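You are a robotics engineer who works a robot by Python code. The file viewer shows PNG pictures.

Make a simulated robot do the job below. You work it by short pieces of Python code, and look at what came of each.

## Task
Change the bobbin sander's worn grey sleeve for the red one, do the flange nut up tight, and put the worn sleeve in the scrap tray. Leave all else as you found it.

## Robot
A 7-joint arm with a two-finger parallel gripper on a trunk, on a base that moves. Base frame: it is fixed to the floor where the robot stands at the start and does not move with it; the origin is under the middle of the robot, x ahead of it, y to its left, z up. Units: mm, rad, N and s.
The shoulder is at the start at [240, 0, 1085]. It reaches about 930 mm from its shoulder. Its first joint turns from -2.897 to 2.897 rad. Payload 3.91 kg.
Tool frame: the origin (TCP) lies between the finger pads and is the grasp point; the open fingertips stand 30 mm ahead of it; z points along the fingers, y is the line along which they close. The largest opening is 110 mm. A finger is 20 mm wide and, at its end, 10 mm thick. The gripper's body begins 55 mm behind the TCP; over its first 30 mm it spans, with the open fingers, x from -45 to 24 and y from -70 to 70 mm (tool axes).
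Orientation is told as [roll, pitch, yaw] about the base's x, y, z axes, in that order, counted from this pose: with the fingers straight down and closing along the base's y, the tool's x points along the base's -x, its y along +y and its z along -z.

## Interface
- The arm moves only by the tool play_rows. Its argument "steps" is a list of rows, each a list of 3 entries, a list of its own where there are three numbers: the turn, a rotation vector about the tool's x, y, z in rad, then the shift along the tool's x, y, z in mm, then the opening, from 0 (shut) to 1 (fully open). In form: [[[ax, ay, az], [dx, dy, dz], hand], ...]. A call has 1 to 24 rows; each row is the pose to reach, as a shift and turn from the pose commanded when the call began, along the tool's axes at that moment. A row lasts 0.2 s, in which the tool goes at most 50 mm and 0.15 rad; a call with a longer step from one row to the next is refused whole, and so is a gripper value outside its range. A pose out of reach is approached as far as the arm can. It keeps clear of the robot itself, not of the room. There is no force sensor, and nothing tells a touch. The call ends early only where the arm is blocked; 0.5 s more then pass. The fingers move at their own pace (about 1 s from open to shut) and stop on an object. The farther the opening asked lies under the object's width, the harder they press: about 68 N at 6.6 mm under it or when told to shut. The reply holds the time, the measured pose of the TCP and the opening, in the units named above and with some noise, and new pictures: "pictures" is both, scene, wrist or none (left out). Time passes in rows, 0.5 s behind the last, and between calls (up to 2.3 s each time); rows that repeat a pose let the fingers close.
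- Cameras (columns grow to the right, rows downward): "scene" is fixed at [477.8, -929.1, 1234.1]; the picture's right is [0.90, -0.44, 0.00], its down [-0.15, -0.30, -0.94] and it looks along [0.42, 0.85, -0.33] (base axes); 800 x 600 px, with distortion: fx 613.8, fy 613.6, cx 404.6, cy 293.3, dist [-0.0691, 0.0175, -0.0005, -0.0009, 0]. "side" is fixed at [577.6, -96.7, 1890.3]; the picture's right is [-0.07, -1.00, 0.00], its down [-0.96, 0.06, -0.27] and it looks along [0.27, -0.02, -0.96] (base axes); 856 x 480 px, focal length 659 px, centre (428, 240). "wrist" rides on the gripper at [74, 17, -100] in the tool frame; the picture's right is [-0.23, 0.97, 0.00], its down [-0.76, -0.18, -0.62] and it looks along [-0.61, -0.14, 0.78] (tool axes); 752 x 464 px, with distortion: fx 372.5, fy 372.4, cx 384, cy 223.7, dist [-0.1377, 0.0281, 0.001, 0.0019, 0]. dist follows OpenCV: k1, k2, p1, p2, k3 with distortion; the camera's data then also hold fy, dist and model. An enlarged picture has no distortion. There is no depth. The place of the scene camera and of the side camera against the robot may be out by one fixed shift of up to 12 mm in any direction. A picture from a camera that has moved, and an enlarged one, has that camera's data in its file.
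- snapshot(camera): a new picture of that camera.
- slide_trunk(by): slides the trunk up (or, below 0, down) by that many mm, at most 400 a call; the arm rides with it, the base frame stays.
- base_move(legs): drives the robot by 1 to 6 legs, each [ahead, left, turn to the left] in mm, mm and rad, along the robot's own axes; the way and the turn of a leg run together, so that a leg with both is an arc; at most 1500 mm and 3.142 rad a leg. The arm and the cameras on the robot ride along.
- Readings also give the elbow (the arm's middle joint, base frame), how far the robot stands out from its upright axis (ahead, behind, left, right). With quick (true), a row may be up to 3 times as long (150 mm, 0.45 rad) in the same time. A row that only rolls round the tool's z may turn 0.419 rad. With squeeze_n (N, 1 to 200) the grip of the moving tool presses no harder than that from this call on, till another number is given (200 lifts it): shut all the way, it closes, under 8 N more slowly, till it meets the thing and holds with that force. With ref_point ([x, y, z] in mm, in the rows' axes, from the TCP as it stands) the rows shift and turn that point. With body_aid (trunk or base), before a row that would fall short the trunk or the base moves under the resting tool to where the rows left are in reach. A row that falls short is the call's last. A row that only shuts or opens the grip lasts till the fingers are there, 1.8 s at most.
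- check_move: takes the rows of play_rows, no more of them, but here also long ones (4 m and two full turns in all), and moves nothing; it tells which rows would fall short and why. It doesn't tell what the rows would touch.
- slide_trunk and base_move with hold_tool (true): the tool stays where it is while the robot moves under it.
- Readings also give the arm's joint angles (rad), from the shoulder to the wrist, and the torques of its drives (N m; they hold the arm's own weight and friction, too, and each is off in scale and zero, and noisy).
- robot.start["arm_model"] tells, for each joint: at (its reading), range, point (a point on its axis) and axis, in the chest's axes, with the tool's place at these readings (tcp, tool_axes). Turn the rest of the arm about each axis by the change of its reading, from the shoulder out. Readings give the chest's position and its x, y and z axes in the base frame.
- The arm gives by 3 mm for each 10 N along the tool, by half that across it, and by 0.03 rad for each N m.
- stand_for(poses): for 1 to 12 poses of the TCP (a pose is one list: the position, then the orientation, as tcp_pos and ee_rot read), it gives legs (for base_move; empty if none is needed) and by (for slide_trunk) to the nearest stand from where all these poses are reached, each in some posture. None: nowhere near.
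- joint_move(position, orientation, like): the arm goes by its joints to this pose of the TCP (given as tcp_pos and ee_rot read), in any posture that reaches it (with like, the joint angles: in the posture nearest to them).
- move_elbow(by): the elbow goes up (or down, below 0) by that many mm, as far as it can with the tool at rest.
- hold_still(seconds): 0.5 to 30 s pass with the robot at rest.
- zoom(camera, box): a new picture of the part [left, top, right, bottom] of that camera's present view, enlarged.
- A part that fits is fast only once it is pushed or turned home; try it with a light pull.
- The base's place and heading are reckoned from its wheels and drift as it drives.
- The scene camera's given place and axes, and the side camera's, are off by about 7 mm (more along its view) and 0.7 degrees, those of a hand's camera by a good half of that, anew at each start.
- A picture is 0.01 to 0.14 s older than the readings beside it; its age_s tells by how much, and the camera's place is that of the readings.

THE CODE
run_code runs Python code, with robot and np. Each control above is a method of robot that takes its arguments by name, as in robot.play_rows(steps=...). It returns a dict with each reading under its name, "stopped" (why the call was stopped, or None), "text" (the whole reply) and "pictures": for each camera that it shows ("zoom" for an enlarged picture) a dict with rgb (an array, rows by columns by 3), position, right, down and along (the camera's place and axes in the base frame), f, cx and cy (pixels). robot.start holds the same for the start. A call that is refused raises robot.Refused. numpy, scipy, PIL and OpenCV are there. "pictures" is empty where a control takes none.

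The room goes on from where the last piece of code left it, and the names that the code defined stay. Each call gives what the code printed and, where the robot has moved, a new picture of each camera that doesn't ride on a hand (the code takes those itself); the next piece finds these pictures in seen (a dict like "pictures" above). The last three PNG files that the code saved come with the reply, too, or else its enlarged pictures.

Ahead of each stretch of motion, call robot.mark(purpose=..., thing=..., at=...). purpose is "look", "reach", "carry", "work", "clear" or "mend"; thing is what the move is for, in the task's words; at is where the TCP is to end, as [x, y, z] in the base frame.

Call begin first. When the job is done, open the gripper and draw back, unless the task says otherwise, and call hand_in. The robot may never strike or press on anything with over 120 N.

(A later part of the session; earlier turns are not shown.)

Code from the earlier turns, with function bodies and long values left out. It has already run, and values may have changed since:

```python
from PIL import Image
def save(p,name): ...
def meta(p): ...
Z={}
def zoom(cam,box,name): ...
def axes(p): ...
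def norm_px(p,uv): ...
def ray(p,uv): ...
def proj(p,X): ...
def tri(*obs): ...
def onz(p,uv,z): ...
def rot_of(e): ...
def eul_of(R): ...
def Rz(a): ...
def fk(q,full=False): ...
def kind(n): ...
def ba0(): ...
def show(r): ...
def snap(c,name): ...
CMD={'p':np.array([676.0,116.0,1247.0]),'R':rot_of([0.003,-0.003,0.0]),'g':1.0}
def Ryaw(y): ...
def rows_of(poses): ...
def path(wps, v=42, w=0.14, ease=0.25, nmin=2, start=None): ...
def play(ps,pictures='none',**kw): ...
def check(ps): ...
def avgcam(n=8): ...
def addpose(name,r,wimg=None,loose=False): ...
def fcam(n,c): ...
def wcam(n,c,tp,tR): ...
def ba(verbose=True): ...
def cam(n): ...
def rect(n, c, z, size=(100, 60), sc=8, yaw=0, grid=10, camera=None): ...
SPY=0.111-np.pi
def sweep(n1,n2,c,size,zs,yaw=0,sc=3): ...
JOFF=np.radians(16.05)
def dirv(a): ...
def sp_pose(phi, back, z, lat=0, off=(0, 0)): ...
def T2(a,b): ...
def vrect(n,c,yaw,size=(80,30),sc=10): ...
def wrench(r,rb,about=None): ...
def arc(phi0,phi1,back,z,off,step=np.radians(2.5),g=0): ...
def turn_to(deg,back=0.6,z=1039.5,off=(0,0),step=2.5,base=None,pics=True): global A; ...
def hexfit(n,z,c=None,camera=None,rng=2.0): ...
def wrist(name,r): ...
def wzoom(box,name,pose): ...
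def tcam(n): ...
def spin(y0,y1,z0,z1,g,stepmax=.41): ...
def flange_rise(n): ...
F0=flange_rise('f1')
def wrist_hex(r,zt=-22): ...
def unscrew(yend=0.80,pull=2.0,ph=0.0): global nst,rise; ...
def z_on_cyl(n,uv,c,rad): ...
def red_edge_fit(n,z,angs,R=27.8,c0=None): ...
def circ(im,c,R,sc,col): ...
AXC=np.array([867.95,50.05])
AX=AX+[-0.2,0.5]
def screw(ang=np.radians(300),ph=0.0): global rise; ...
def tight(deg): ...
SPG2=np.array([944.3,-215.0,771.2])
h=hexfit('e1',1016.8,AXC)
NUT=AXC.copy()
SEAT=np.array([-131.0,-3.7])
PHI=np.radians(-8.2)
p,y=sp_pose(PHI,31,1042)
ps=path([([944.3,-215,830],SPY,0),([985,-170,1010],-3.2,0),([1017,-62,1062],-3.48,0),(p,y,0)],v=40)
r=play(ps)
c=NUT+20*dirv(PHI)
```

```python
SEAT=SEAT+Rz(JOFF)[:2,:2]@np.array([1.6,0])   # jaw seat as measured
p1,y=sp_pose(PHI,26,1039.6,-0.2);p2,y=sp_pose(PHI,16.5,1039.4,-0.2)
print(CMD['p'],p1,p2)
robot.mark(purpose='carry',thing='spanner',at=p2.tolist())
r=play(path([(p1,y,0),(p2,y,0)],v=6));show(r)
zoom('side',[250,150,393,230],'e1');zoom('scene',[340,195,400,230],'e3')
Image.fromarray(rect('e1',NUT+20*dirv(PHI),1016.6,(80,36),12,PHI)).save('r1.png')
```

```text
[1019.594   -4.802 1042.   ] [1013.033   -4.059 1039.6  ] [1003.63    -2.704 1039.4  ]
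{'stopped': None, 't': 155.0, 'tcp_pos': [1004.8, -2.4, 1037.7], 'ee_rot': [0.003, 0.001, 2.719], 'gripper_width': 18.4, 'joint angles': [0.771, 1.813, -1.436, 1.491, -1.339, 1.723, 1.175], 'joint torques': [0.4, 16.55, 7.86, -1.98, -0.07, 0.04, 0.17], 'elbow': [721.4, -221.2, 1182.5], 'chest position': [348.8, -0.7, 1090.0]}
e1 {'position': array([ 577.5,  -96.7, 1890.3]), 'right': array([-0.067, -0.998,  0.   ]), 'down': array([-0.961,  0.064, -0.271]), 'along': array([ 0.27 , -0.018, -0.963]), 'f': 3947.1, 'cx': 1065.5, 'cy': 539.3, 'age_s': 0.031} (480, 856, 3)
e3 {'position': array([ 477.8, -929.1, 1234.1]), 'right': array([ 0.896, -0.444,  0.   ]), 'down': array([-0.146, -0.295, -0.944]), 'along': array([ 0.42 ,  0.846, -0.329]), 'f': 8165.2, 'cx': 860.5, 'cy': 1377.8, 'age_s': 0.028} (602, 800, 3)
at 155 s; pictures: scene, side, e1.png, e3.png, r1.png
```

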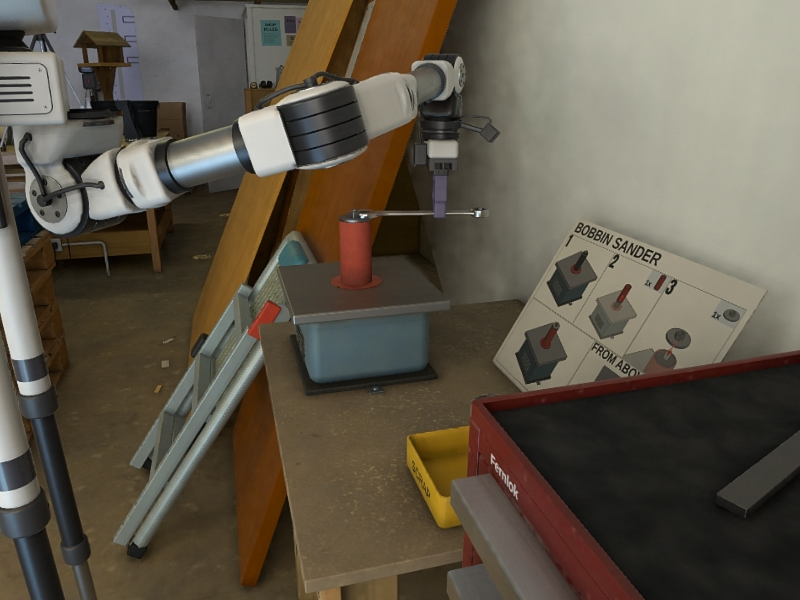

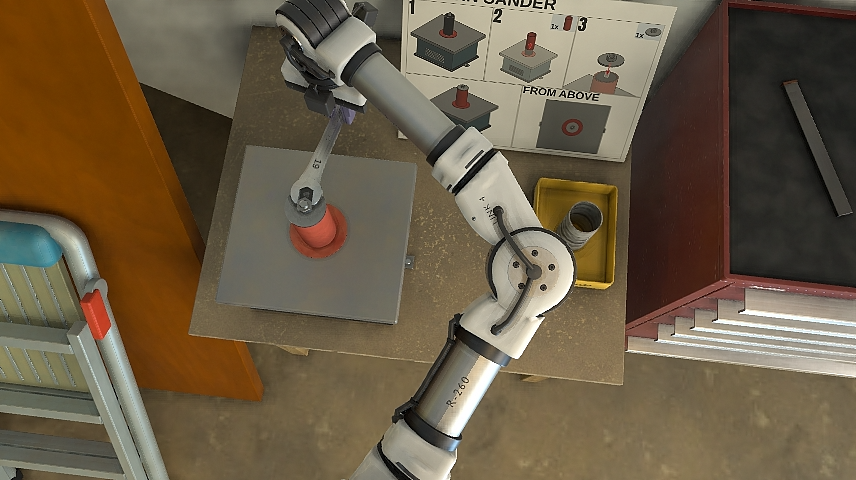

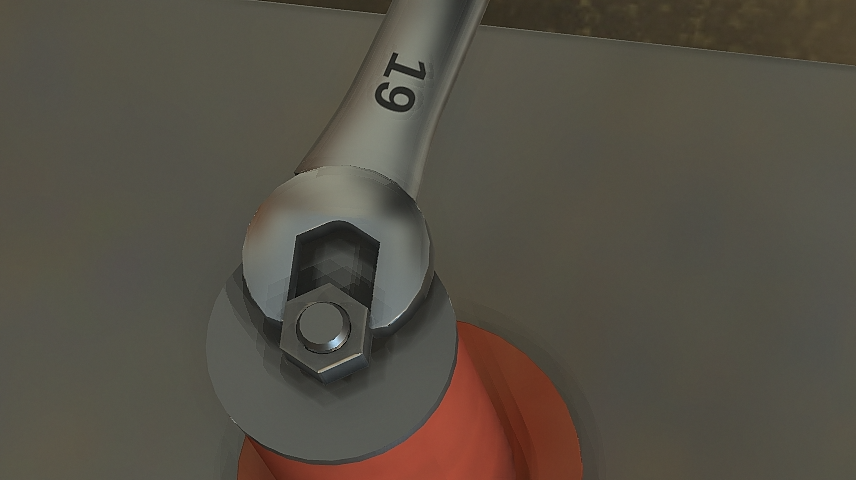

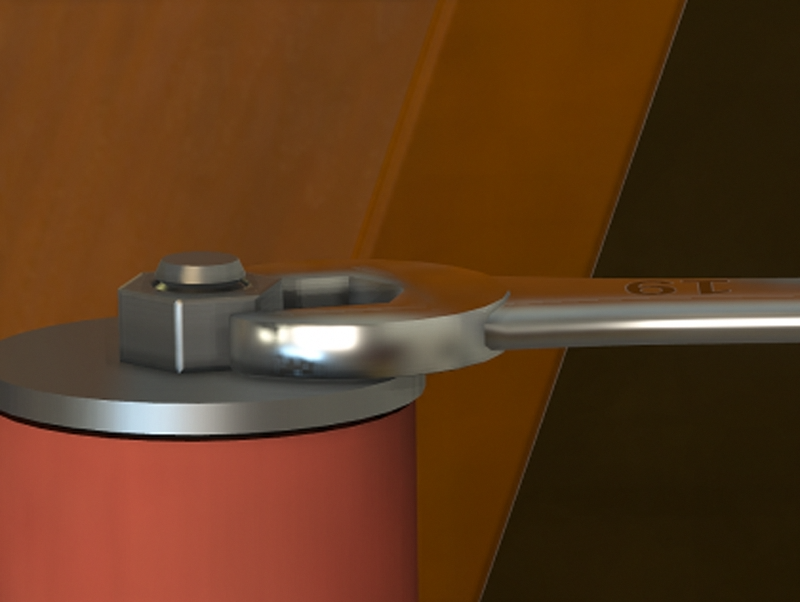

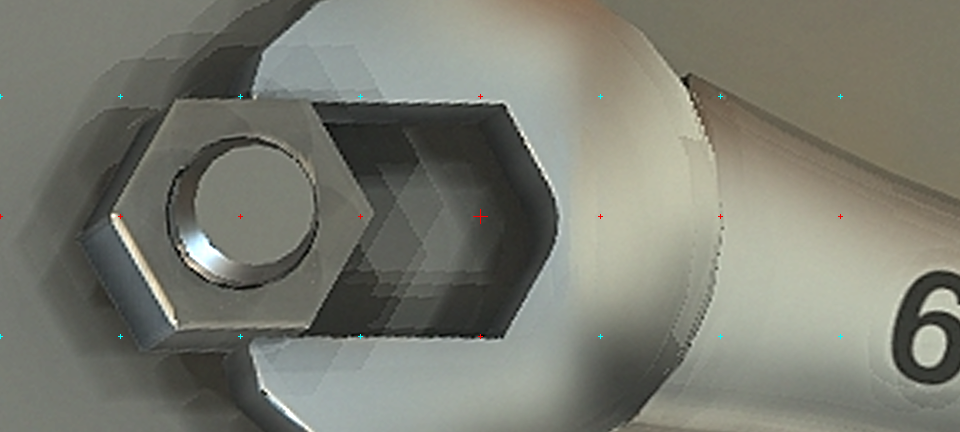

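```python
ZSP=1040.3
p3,y=sp_pose(PHI,0.6,ZSP,-0.2)
robot.mark(purpose='carry',thing='spanner',at=p3.tolist())
rb=play(path([(p3,y,0)],v=7));show(rb)
Z['e1']=robot.zoom(camera='side',box=[250,150,393,230])['pictures']['zoom'];im0=rect('e1',NUT,1016.6,(70,70),7,PHI)
A=PHI
r=turn_to(-15,z=ZSP,step=3);print(hexfit('e1',1016.8,AXC,None,.6))
```

```text
{'stopped': None, 't': 156.2, 'tcp_pos': [990.4, 0.9, 1039.1], 'ee_rot': [0.004, 0.002, 2.719], 'gripper_width': 18.4, 'joint angles': [0.801, 1.817, -1.422, 1.555, -1.326, 1.719, 1.211], 'joint torques': [0.26, 15.23, 7.61, -0.83, 0.64, 0.08, 0.19], 'elbow': [714.1, -229.6, 1183.0], 'chest position': [348.9, -0.7, 1090.0]}
{'stopped': None, 't': 157.6, 'tcp_pos': [979.5, -19.5, 1038.5], 'ee_rot': [-0.026, 0.002, 2.518], 'gripper_width': 18.7, 'joint angles': [0.885, 1.805, -1.4, 1.621, -1.325, 1.696, 1.4], 'joint torques': [13.34, 15.37, 3.15, -1.71, 0.9, 5.3, 1.5], 'elbow': [695.7, -246.0, 1182.9], 'chest position': [351.0, 0.9, 1091.8]}
(array([ 970.739,  -29.759, 1040.3  ]), np.float64(-3.8266343849975675), 0) (array([-19.267, -18.67 ,  -0.808,   0.83 ,  -0.347,  -1.304]), np.float64(-4.7263297143297684))
e2 {'position': array([ 477.8, -929.1, 1234.1]), 'right': array([ 0.896, -0.444,  0.   ]), 'down': array([-0.146, -0.295, -0.944]), 'along': array([ 0.42 ,  0.846, -0.329]), 'f': 4897.8, 'cx': 636.8, 'cy': 867.3, 'age_s': 0.044} (602, 800, 3)
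[60.219 45.     0.     0.2  ]
at 158 s; pictures: scene, side, e2.png, r1.png
```

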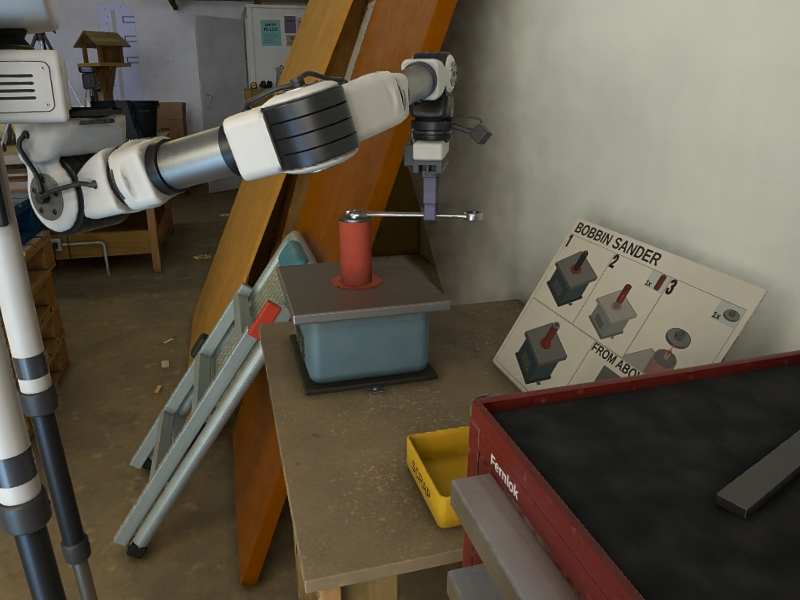

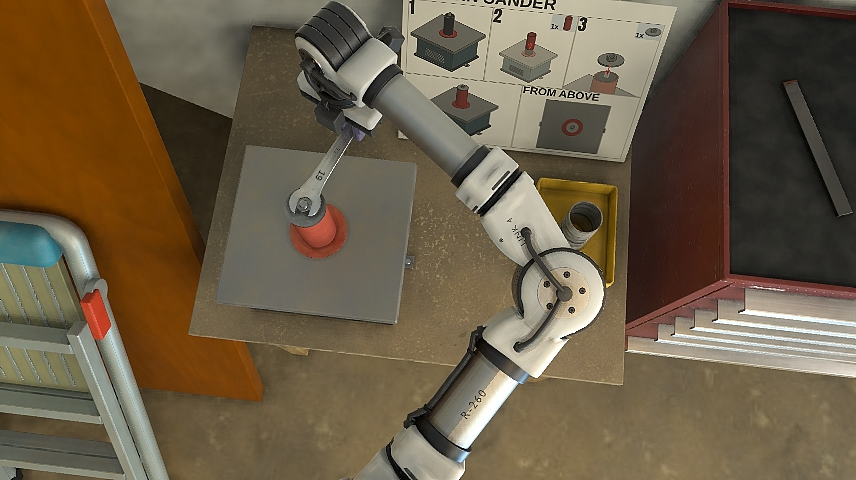

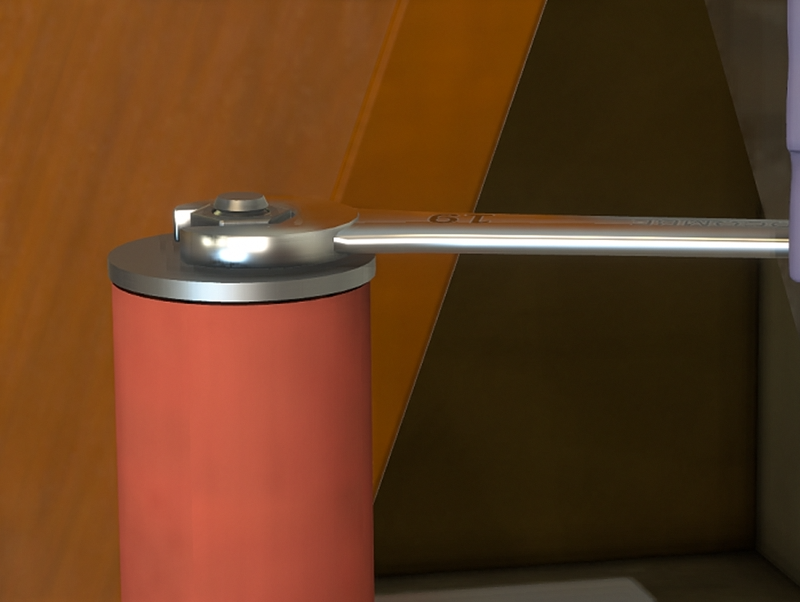

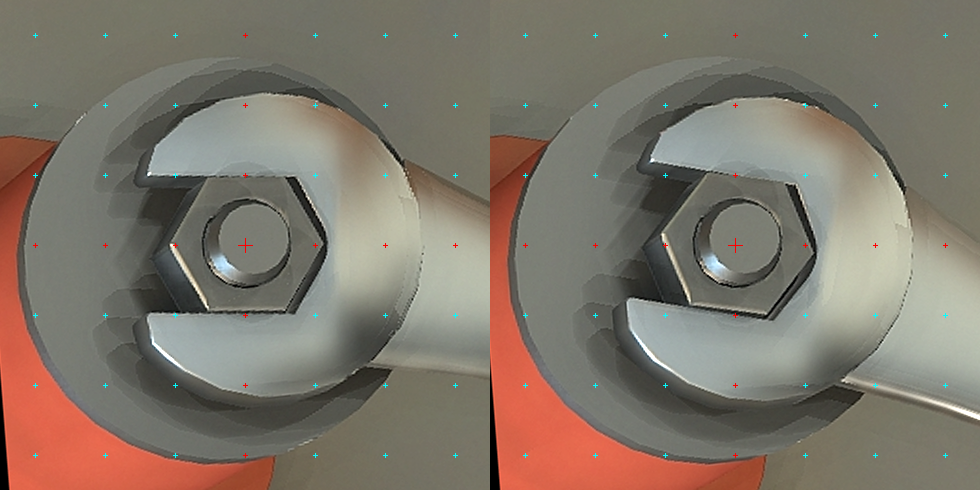

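```python
r=turn_to(-6.5,z=ZSP,step=3);print(hexfit('e1',1016.8,AXC,None,.6))
```

```text
{'stopped': None, 't': 158.6, 'tcp_pos': [982.5, -14.5, 1038.4], 'ee_rot': [0.001, -0.001, 2.599], 'gripper_width': 18.5, 'joint angles': [0.838, 1.806, -1.414, 1.583, -1.33, 1.723, 1.321], 'joint torques': [1.26, 16.35, 8.07, -1.21, 0.23, 0.14, 0.09], 'elbow': [708.1, -236.6, 1182.4], 'chest position': [347.8, -1.3, 1092.6]}
(array([ 981.406,  -13.689, 1040.3  ]), np.float64(-3.6782813985780494), 0) (array([ 0.449, -1.631,  1.714,  0.016, -0.137,  0.101]), np.float64(-0.057105296861039975))
e2 {'position': array([ 477.8, -929.1, 1234.1]), 'right': array([ 0.896, -0.444,  0.   ]), 'down': array([-0.146, -0.295, -0.944]), 'along': array([ 0.42 ,  0.846, -0.329]), 'f': 4897.8, 'cx': 636.8, 'cy': 867.3, 'age_s': 0.044} (602, 800, 3)
[60.175 45.     0.     0.2  ]
at 159 s; pictures: scene, side, e2.png, r1.png
```

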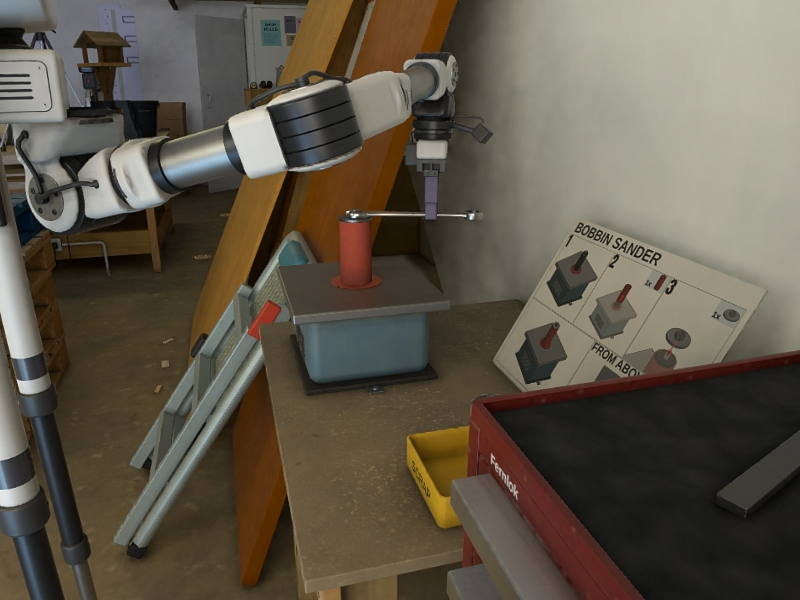

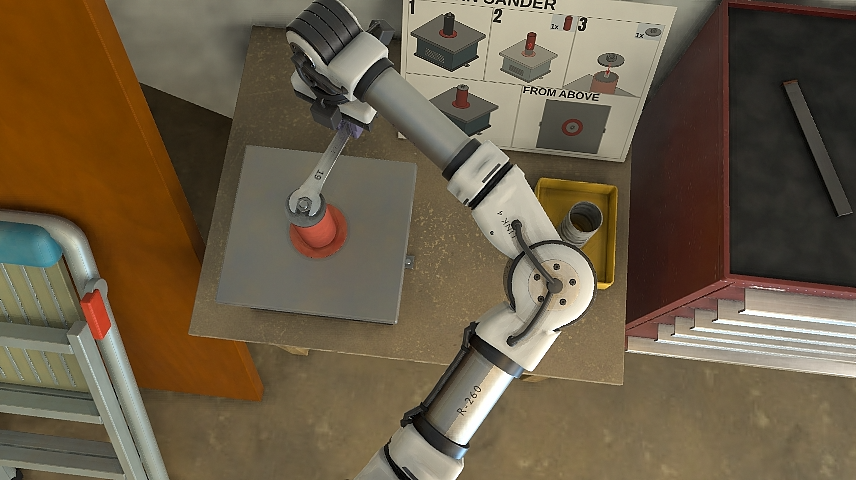

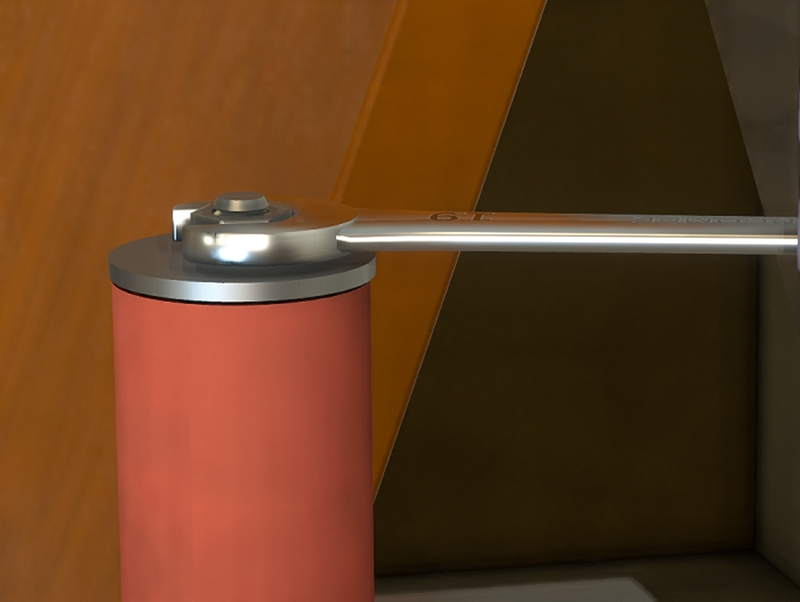

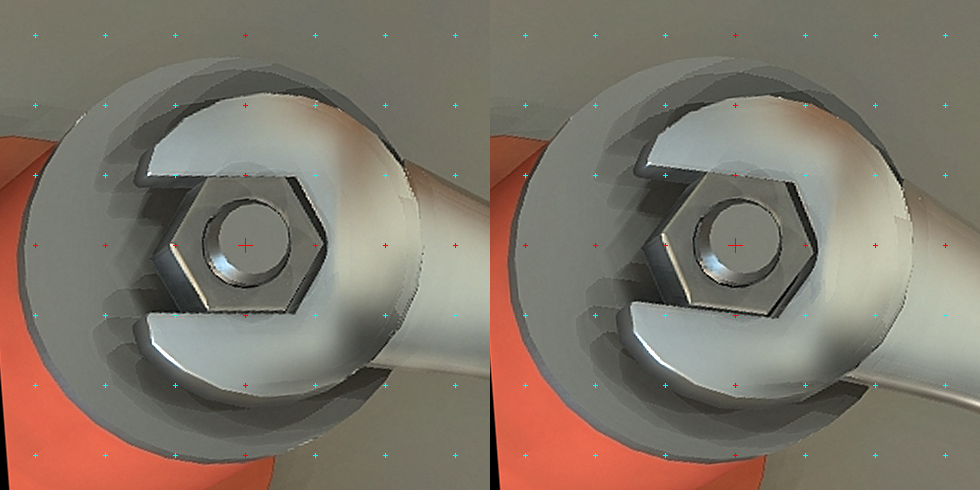

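```python
pa,ya=sp_pose(A,12,1042,-0.2);pb,_=sp_pose(A,30,1050,-0.2)
ps=path([(pa,ya,0),(pb,ya,0)],v=12,nmin=3)
ps+=path([([1010,-75,1052],-3.55,0),([968,-190,970],-3.15,0),([945.3,-215,830],SPY,0),([945.3,-215,784],SPY,0)],v=42,start=ps[-1])
ps+=[(np.array([945.3,-215,775.5]),SPY,0),(np.array([945.3,-215,771.2]),SPY,0)]
for p in ps:print(p[0],round(p[1],2))
check(ps)
robot.mark(purpose='carry',thing='spanner',at=[945.3,-215,771.2])
r=play(ps);show(r)
zoom('scene',[375,370,525,460],'d2');zoom('side',[440,235,545,295],'d1')
Z['e1']=robot.zoom(camera='side',box=[250,150,393,230])['pictures']['zoom'];print(hexfit('e1',1016.8,AXC,None,.6))
```

```text
[ 984.709  -14.556 1040.595] -3.68
[ 991.711  -16.393 1041.839] -3.68
[1000.718  -18.756 1044.821] -3.68
[1007.031  -20.412 1048.184] -3.68
[1009.844  -21.15  1050.   ] -3.68
[1009.931  -34.784 1051.123] -3.65
[1009.998  -64.085 1051.979] -3.58
[1006.625 -102.312 1046.87 ] -3.47
[ 996.057 -135.698 1029.758] -3.36
[ 983.122 -164.129 1006.349] -3.25
[ 970.305 -186.603  977.206] -3.16
[ 960.622 -199.326  941.615] -3.11
[ 952.86  -207.743  904.257] -3.07
[ 947.355 -213.122  865.951] -3.04
[ 945.3   -215.     826.999] -3.03
[ 945.3   -215.     797.681] -3.03
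[ 945.3 -215.   784. ] -3.03
[ 945.3 -215.   775.5] -3.03
[ 945.3 -215.   771.2] -3.03
every row is in reach
{'stopped': None, 't': 162.8, 'tcp_pos': [945.9, -215.7, 770.7], 'ee_rot': [-0.001, 0.002, -3.031], 'gripper_width': 18.5, 'joint angles': [1.213, 1.421, -1.723, 1.593, -1.726, 1.424, 0.291], 'joint torques': [-0.24, 16.63, 8.23, 0.33, 0.13, 0.03, 0.25], 'elbow': [600.9, -324.0, 1036.5], 'chest position': [348.7, -0.5, 1091.6]}
d2 {'position': array([ 477.8, -929.1, 1234.1]), 'right': array([ 0.896, -0.444,  0.   ]), 'down': array([-0.146, -0.295, -0.944]), 'along': array([ 0.42 ,  0.846, -0.329]), 'f': 3247.5, 'cx': 157.2, 'cy': -347.5, 'age_s': 0.027} (602, 800, 3)
d1 {'position': array([ 577.5,  -96.7, 1890.3]), 'right': array([-0.067, -0.998,  0.   ]), 'down': array([-0.961,  0.064, -0.271]), 'along': array([ 0.27 , -0.018, -0.963]), 'f': 5275.2, 'cx': -88.0, 'cy': 40.0, 'age_s': 0.03} (480, 856, 3)
[51.714 45.     0.     0.2  ]
at 163 s; pictures: scene, side, d2.png, d1.png
```

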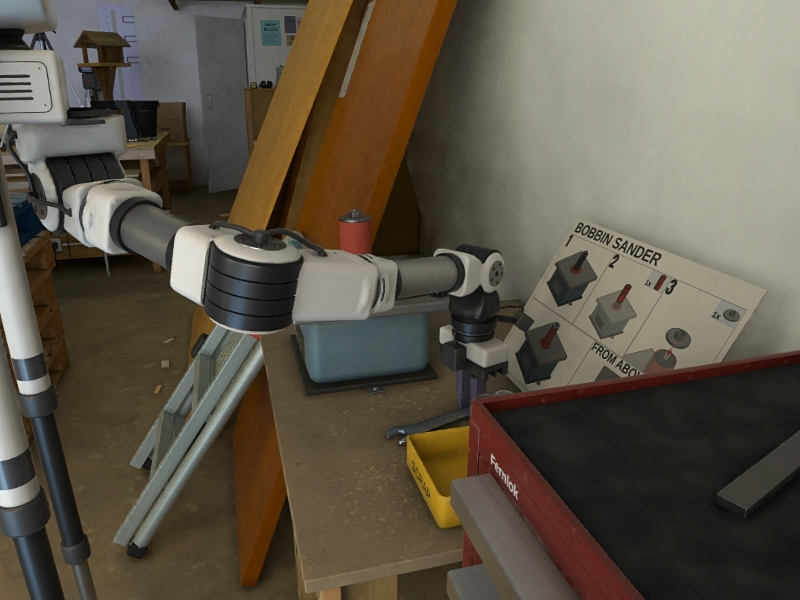

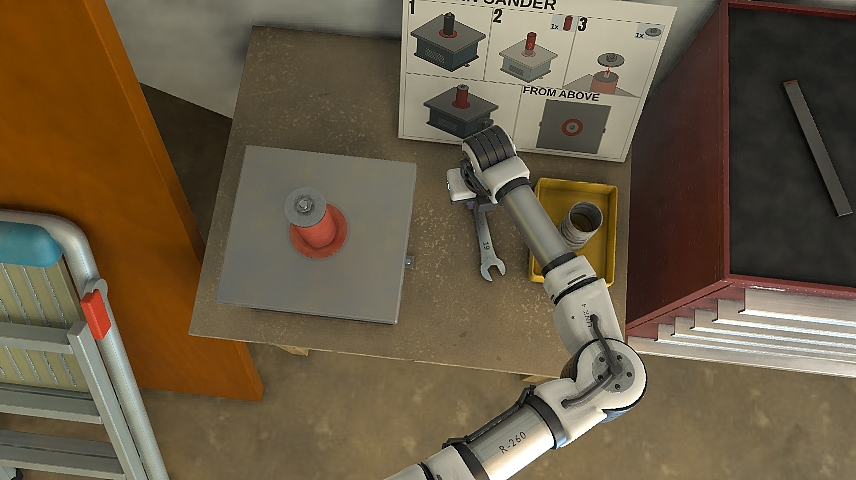

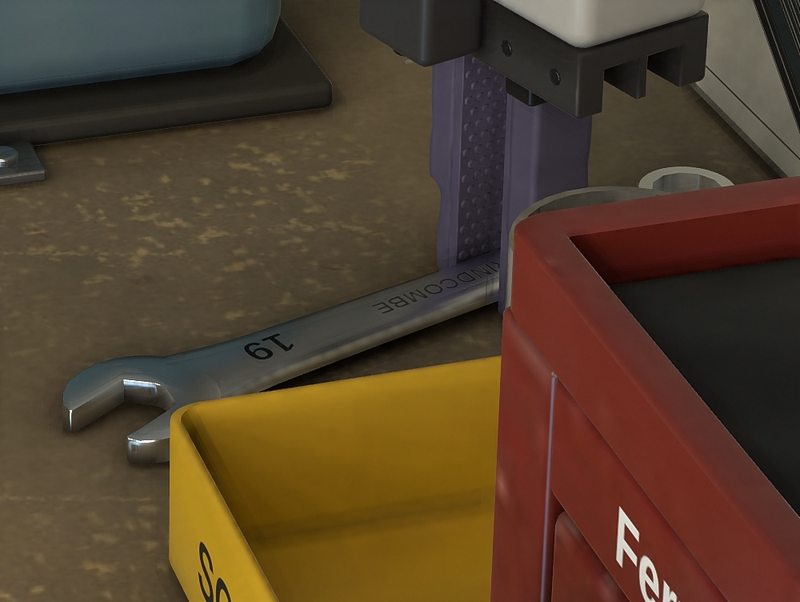

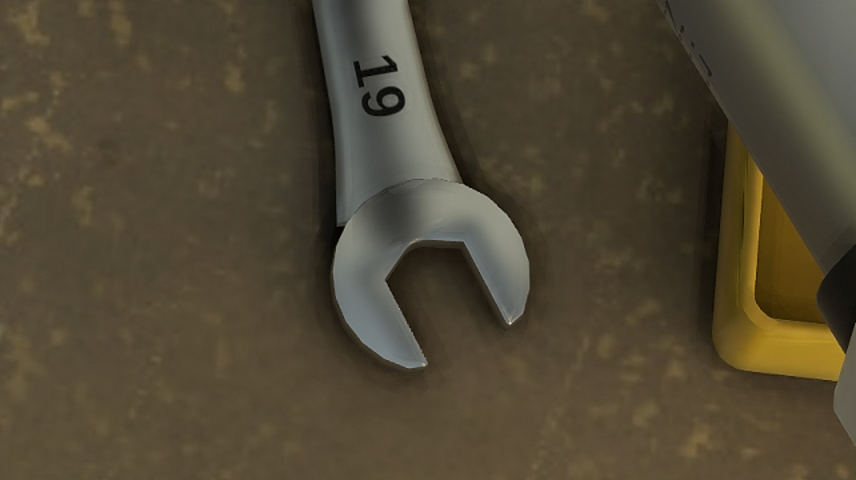

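```python
END=[760,-200,1130]
robot.mark(purpose='clear',thing='spanner',at=END)
r=play([(CMD['p'].copy(),SPY,.36)])
ps=path([([945.3,-215,840],SPY,.45),([900,-212,1010],SPY,.85),(END,SPY,1.0)],v=44)
check(ps)
r=play(ps);show(r)
zoom('scene',[290,190,430,295],'k1');zoom('side',[190,130,690,360],'k2')
Z['e1']=robot.zoom(camera='side',box=[250,150,393,230])['pictures']['zoom'];print(hexfit('e1',1016.8,AXC,None,.6))
Z['f2']=robot.zoom(camera='scene',box=[315,165,395,235])['pictures']['zoom'];print(flange_rise('f2')-F0)
zoom('scene',[325,195,385,240],'k3')
```

```text
every row is in reach
{'stopped': None, 't': 166.7, 'tcp_pos': [761.0, -200.3, 1129.7], 'ee_rot': [0.002, 0.001, -3.028], 'gripper_width': 108.3, 'joint angles': [1.67, 1.902, -1.082, 2.019, -1.045, 1.831, 0.387], 'joint torques': [0.13, 11.67, 5.96, -3.19, 0.05, -0.06, 0.2], 'elbow': [446.4, -335.9, 1225.2], 'chest position': [348.3, -0.2, 1090.7]}
k1 {'position': array([ 477.8, -929.1, 1234.1]), 'right': array([ 0.896, -0.444,  0.   ]), 'down': array([-0.146, -0.295, -0.944]), 'along': array([ 0.42 ,  0.846, -0.329]), 'f': 3495.8, 'cx': 655.1, 'cy': 591.1, 'age_s': 0.026} (602, 800, 3)
k2 {'position': array([ 577.5,  -96.7, 1890.3]), 'right': array([-0.067, -0.998,  0.   ]), 'down': array([-0.961,  0.064, -0.271]), 'along': array([ 0.27 , -0.018, -0.963]), 'f': 1128.9, 'cx': 407.5, 'cy': 231.4, 'age_s': 0.03} (480, 856, 3)
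[50.486 45.     0.     0.2  ]
-0.132594158724487
k3 {'position': array([ 477.8, -929.1, 1234.1]), 'right': array([ 0.896, -0.444,  0.   ]), 'down': array([-0.146, -0.295, -0.944]), 'along': array([ 0.42 ,  0.846, -0.329]), 'f': 8153.6, 'cx': 1060.1, 'cy': 1309.6, 'age_s': 0.026} (602, 800, 3)
at 167 s; pictures: scene, side, k1.png, k2.png, k3.png
```

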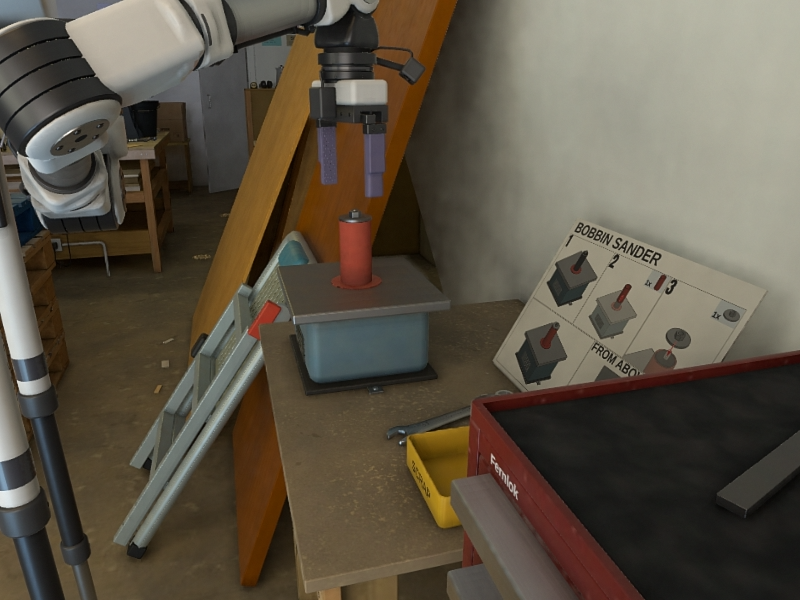

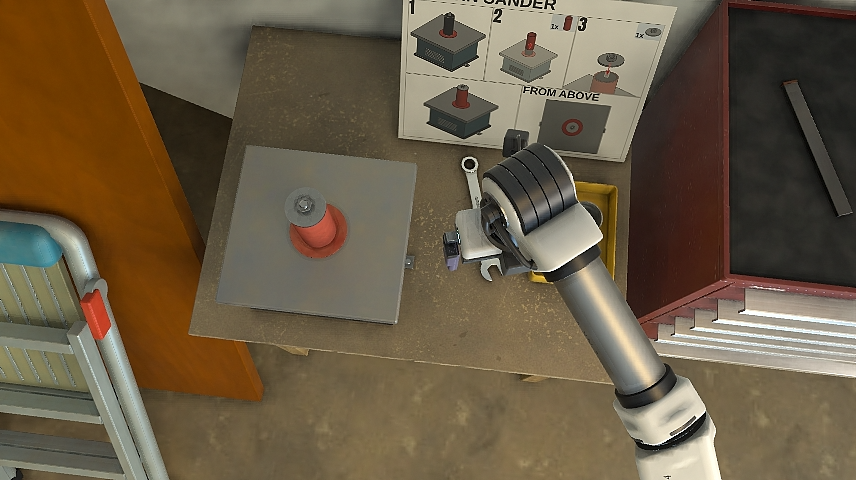

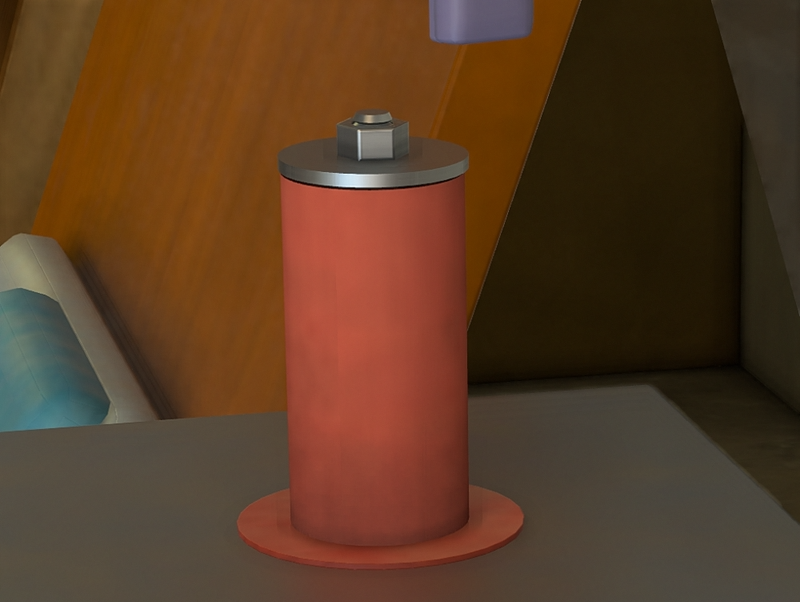

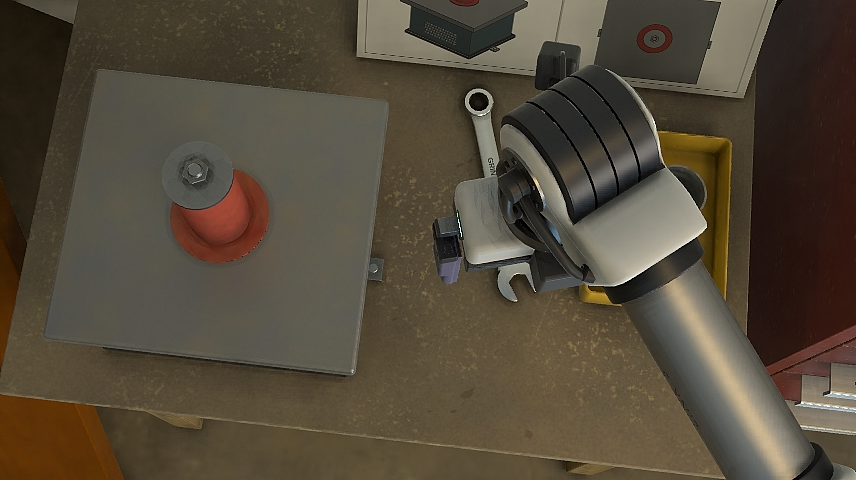

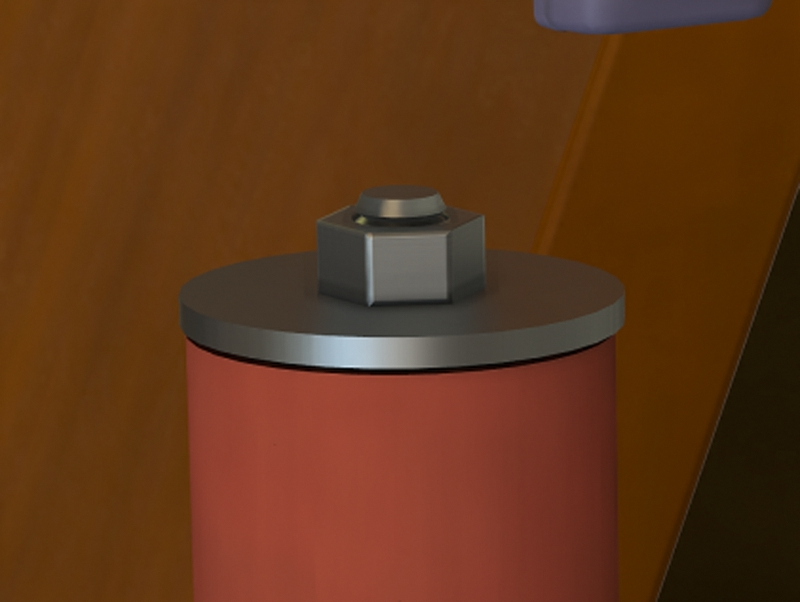

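Request:
hand_in()

```text
Handed in.
```

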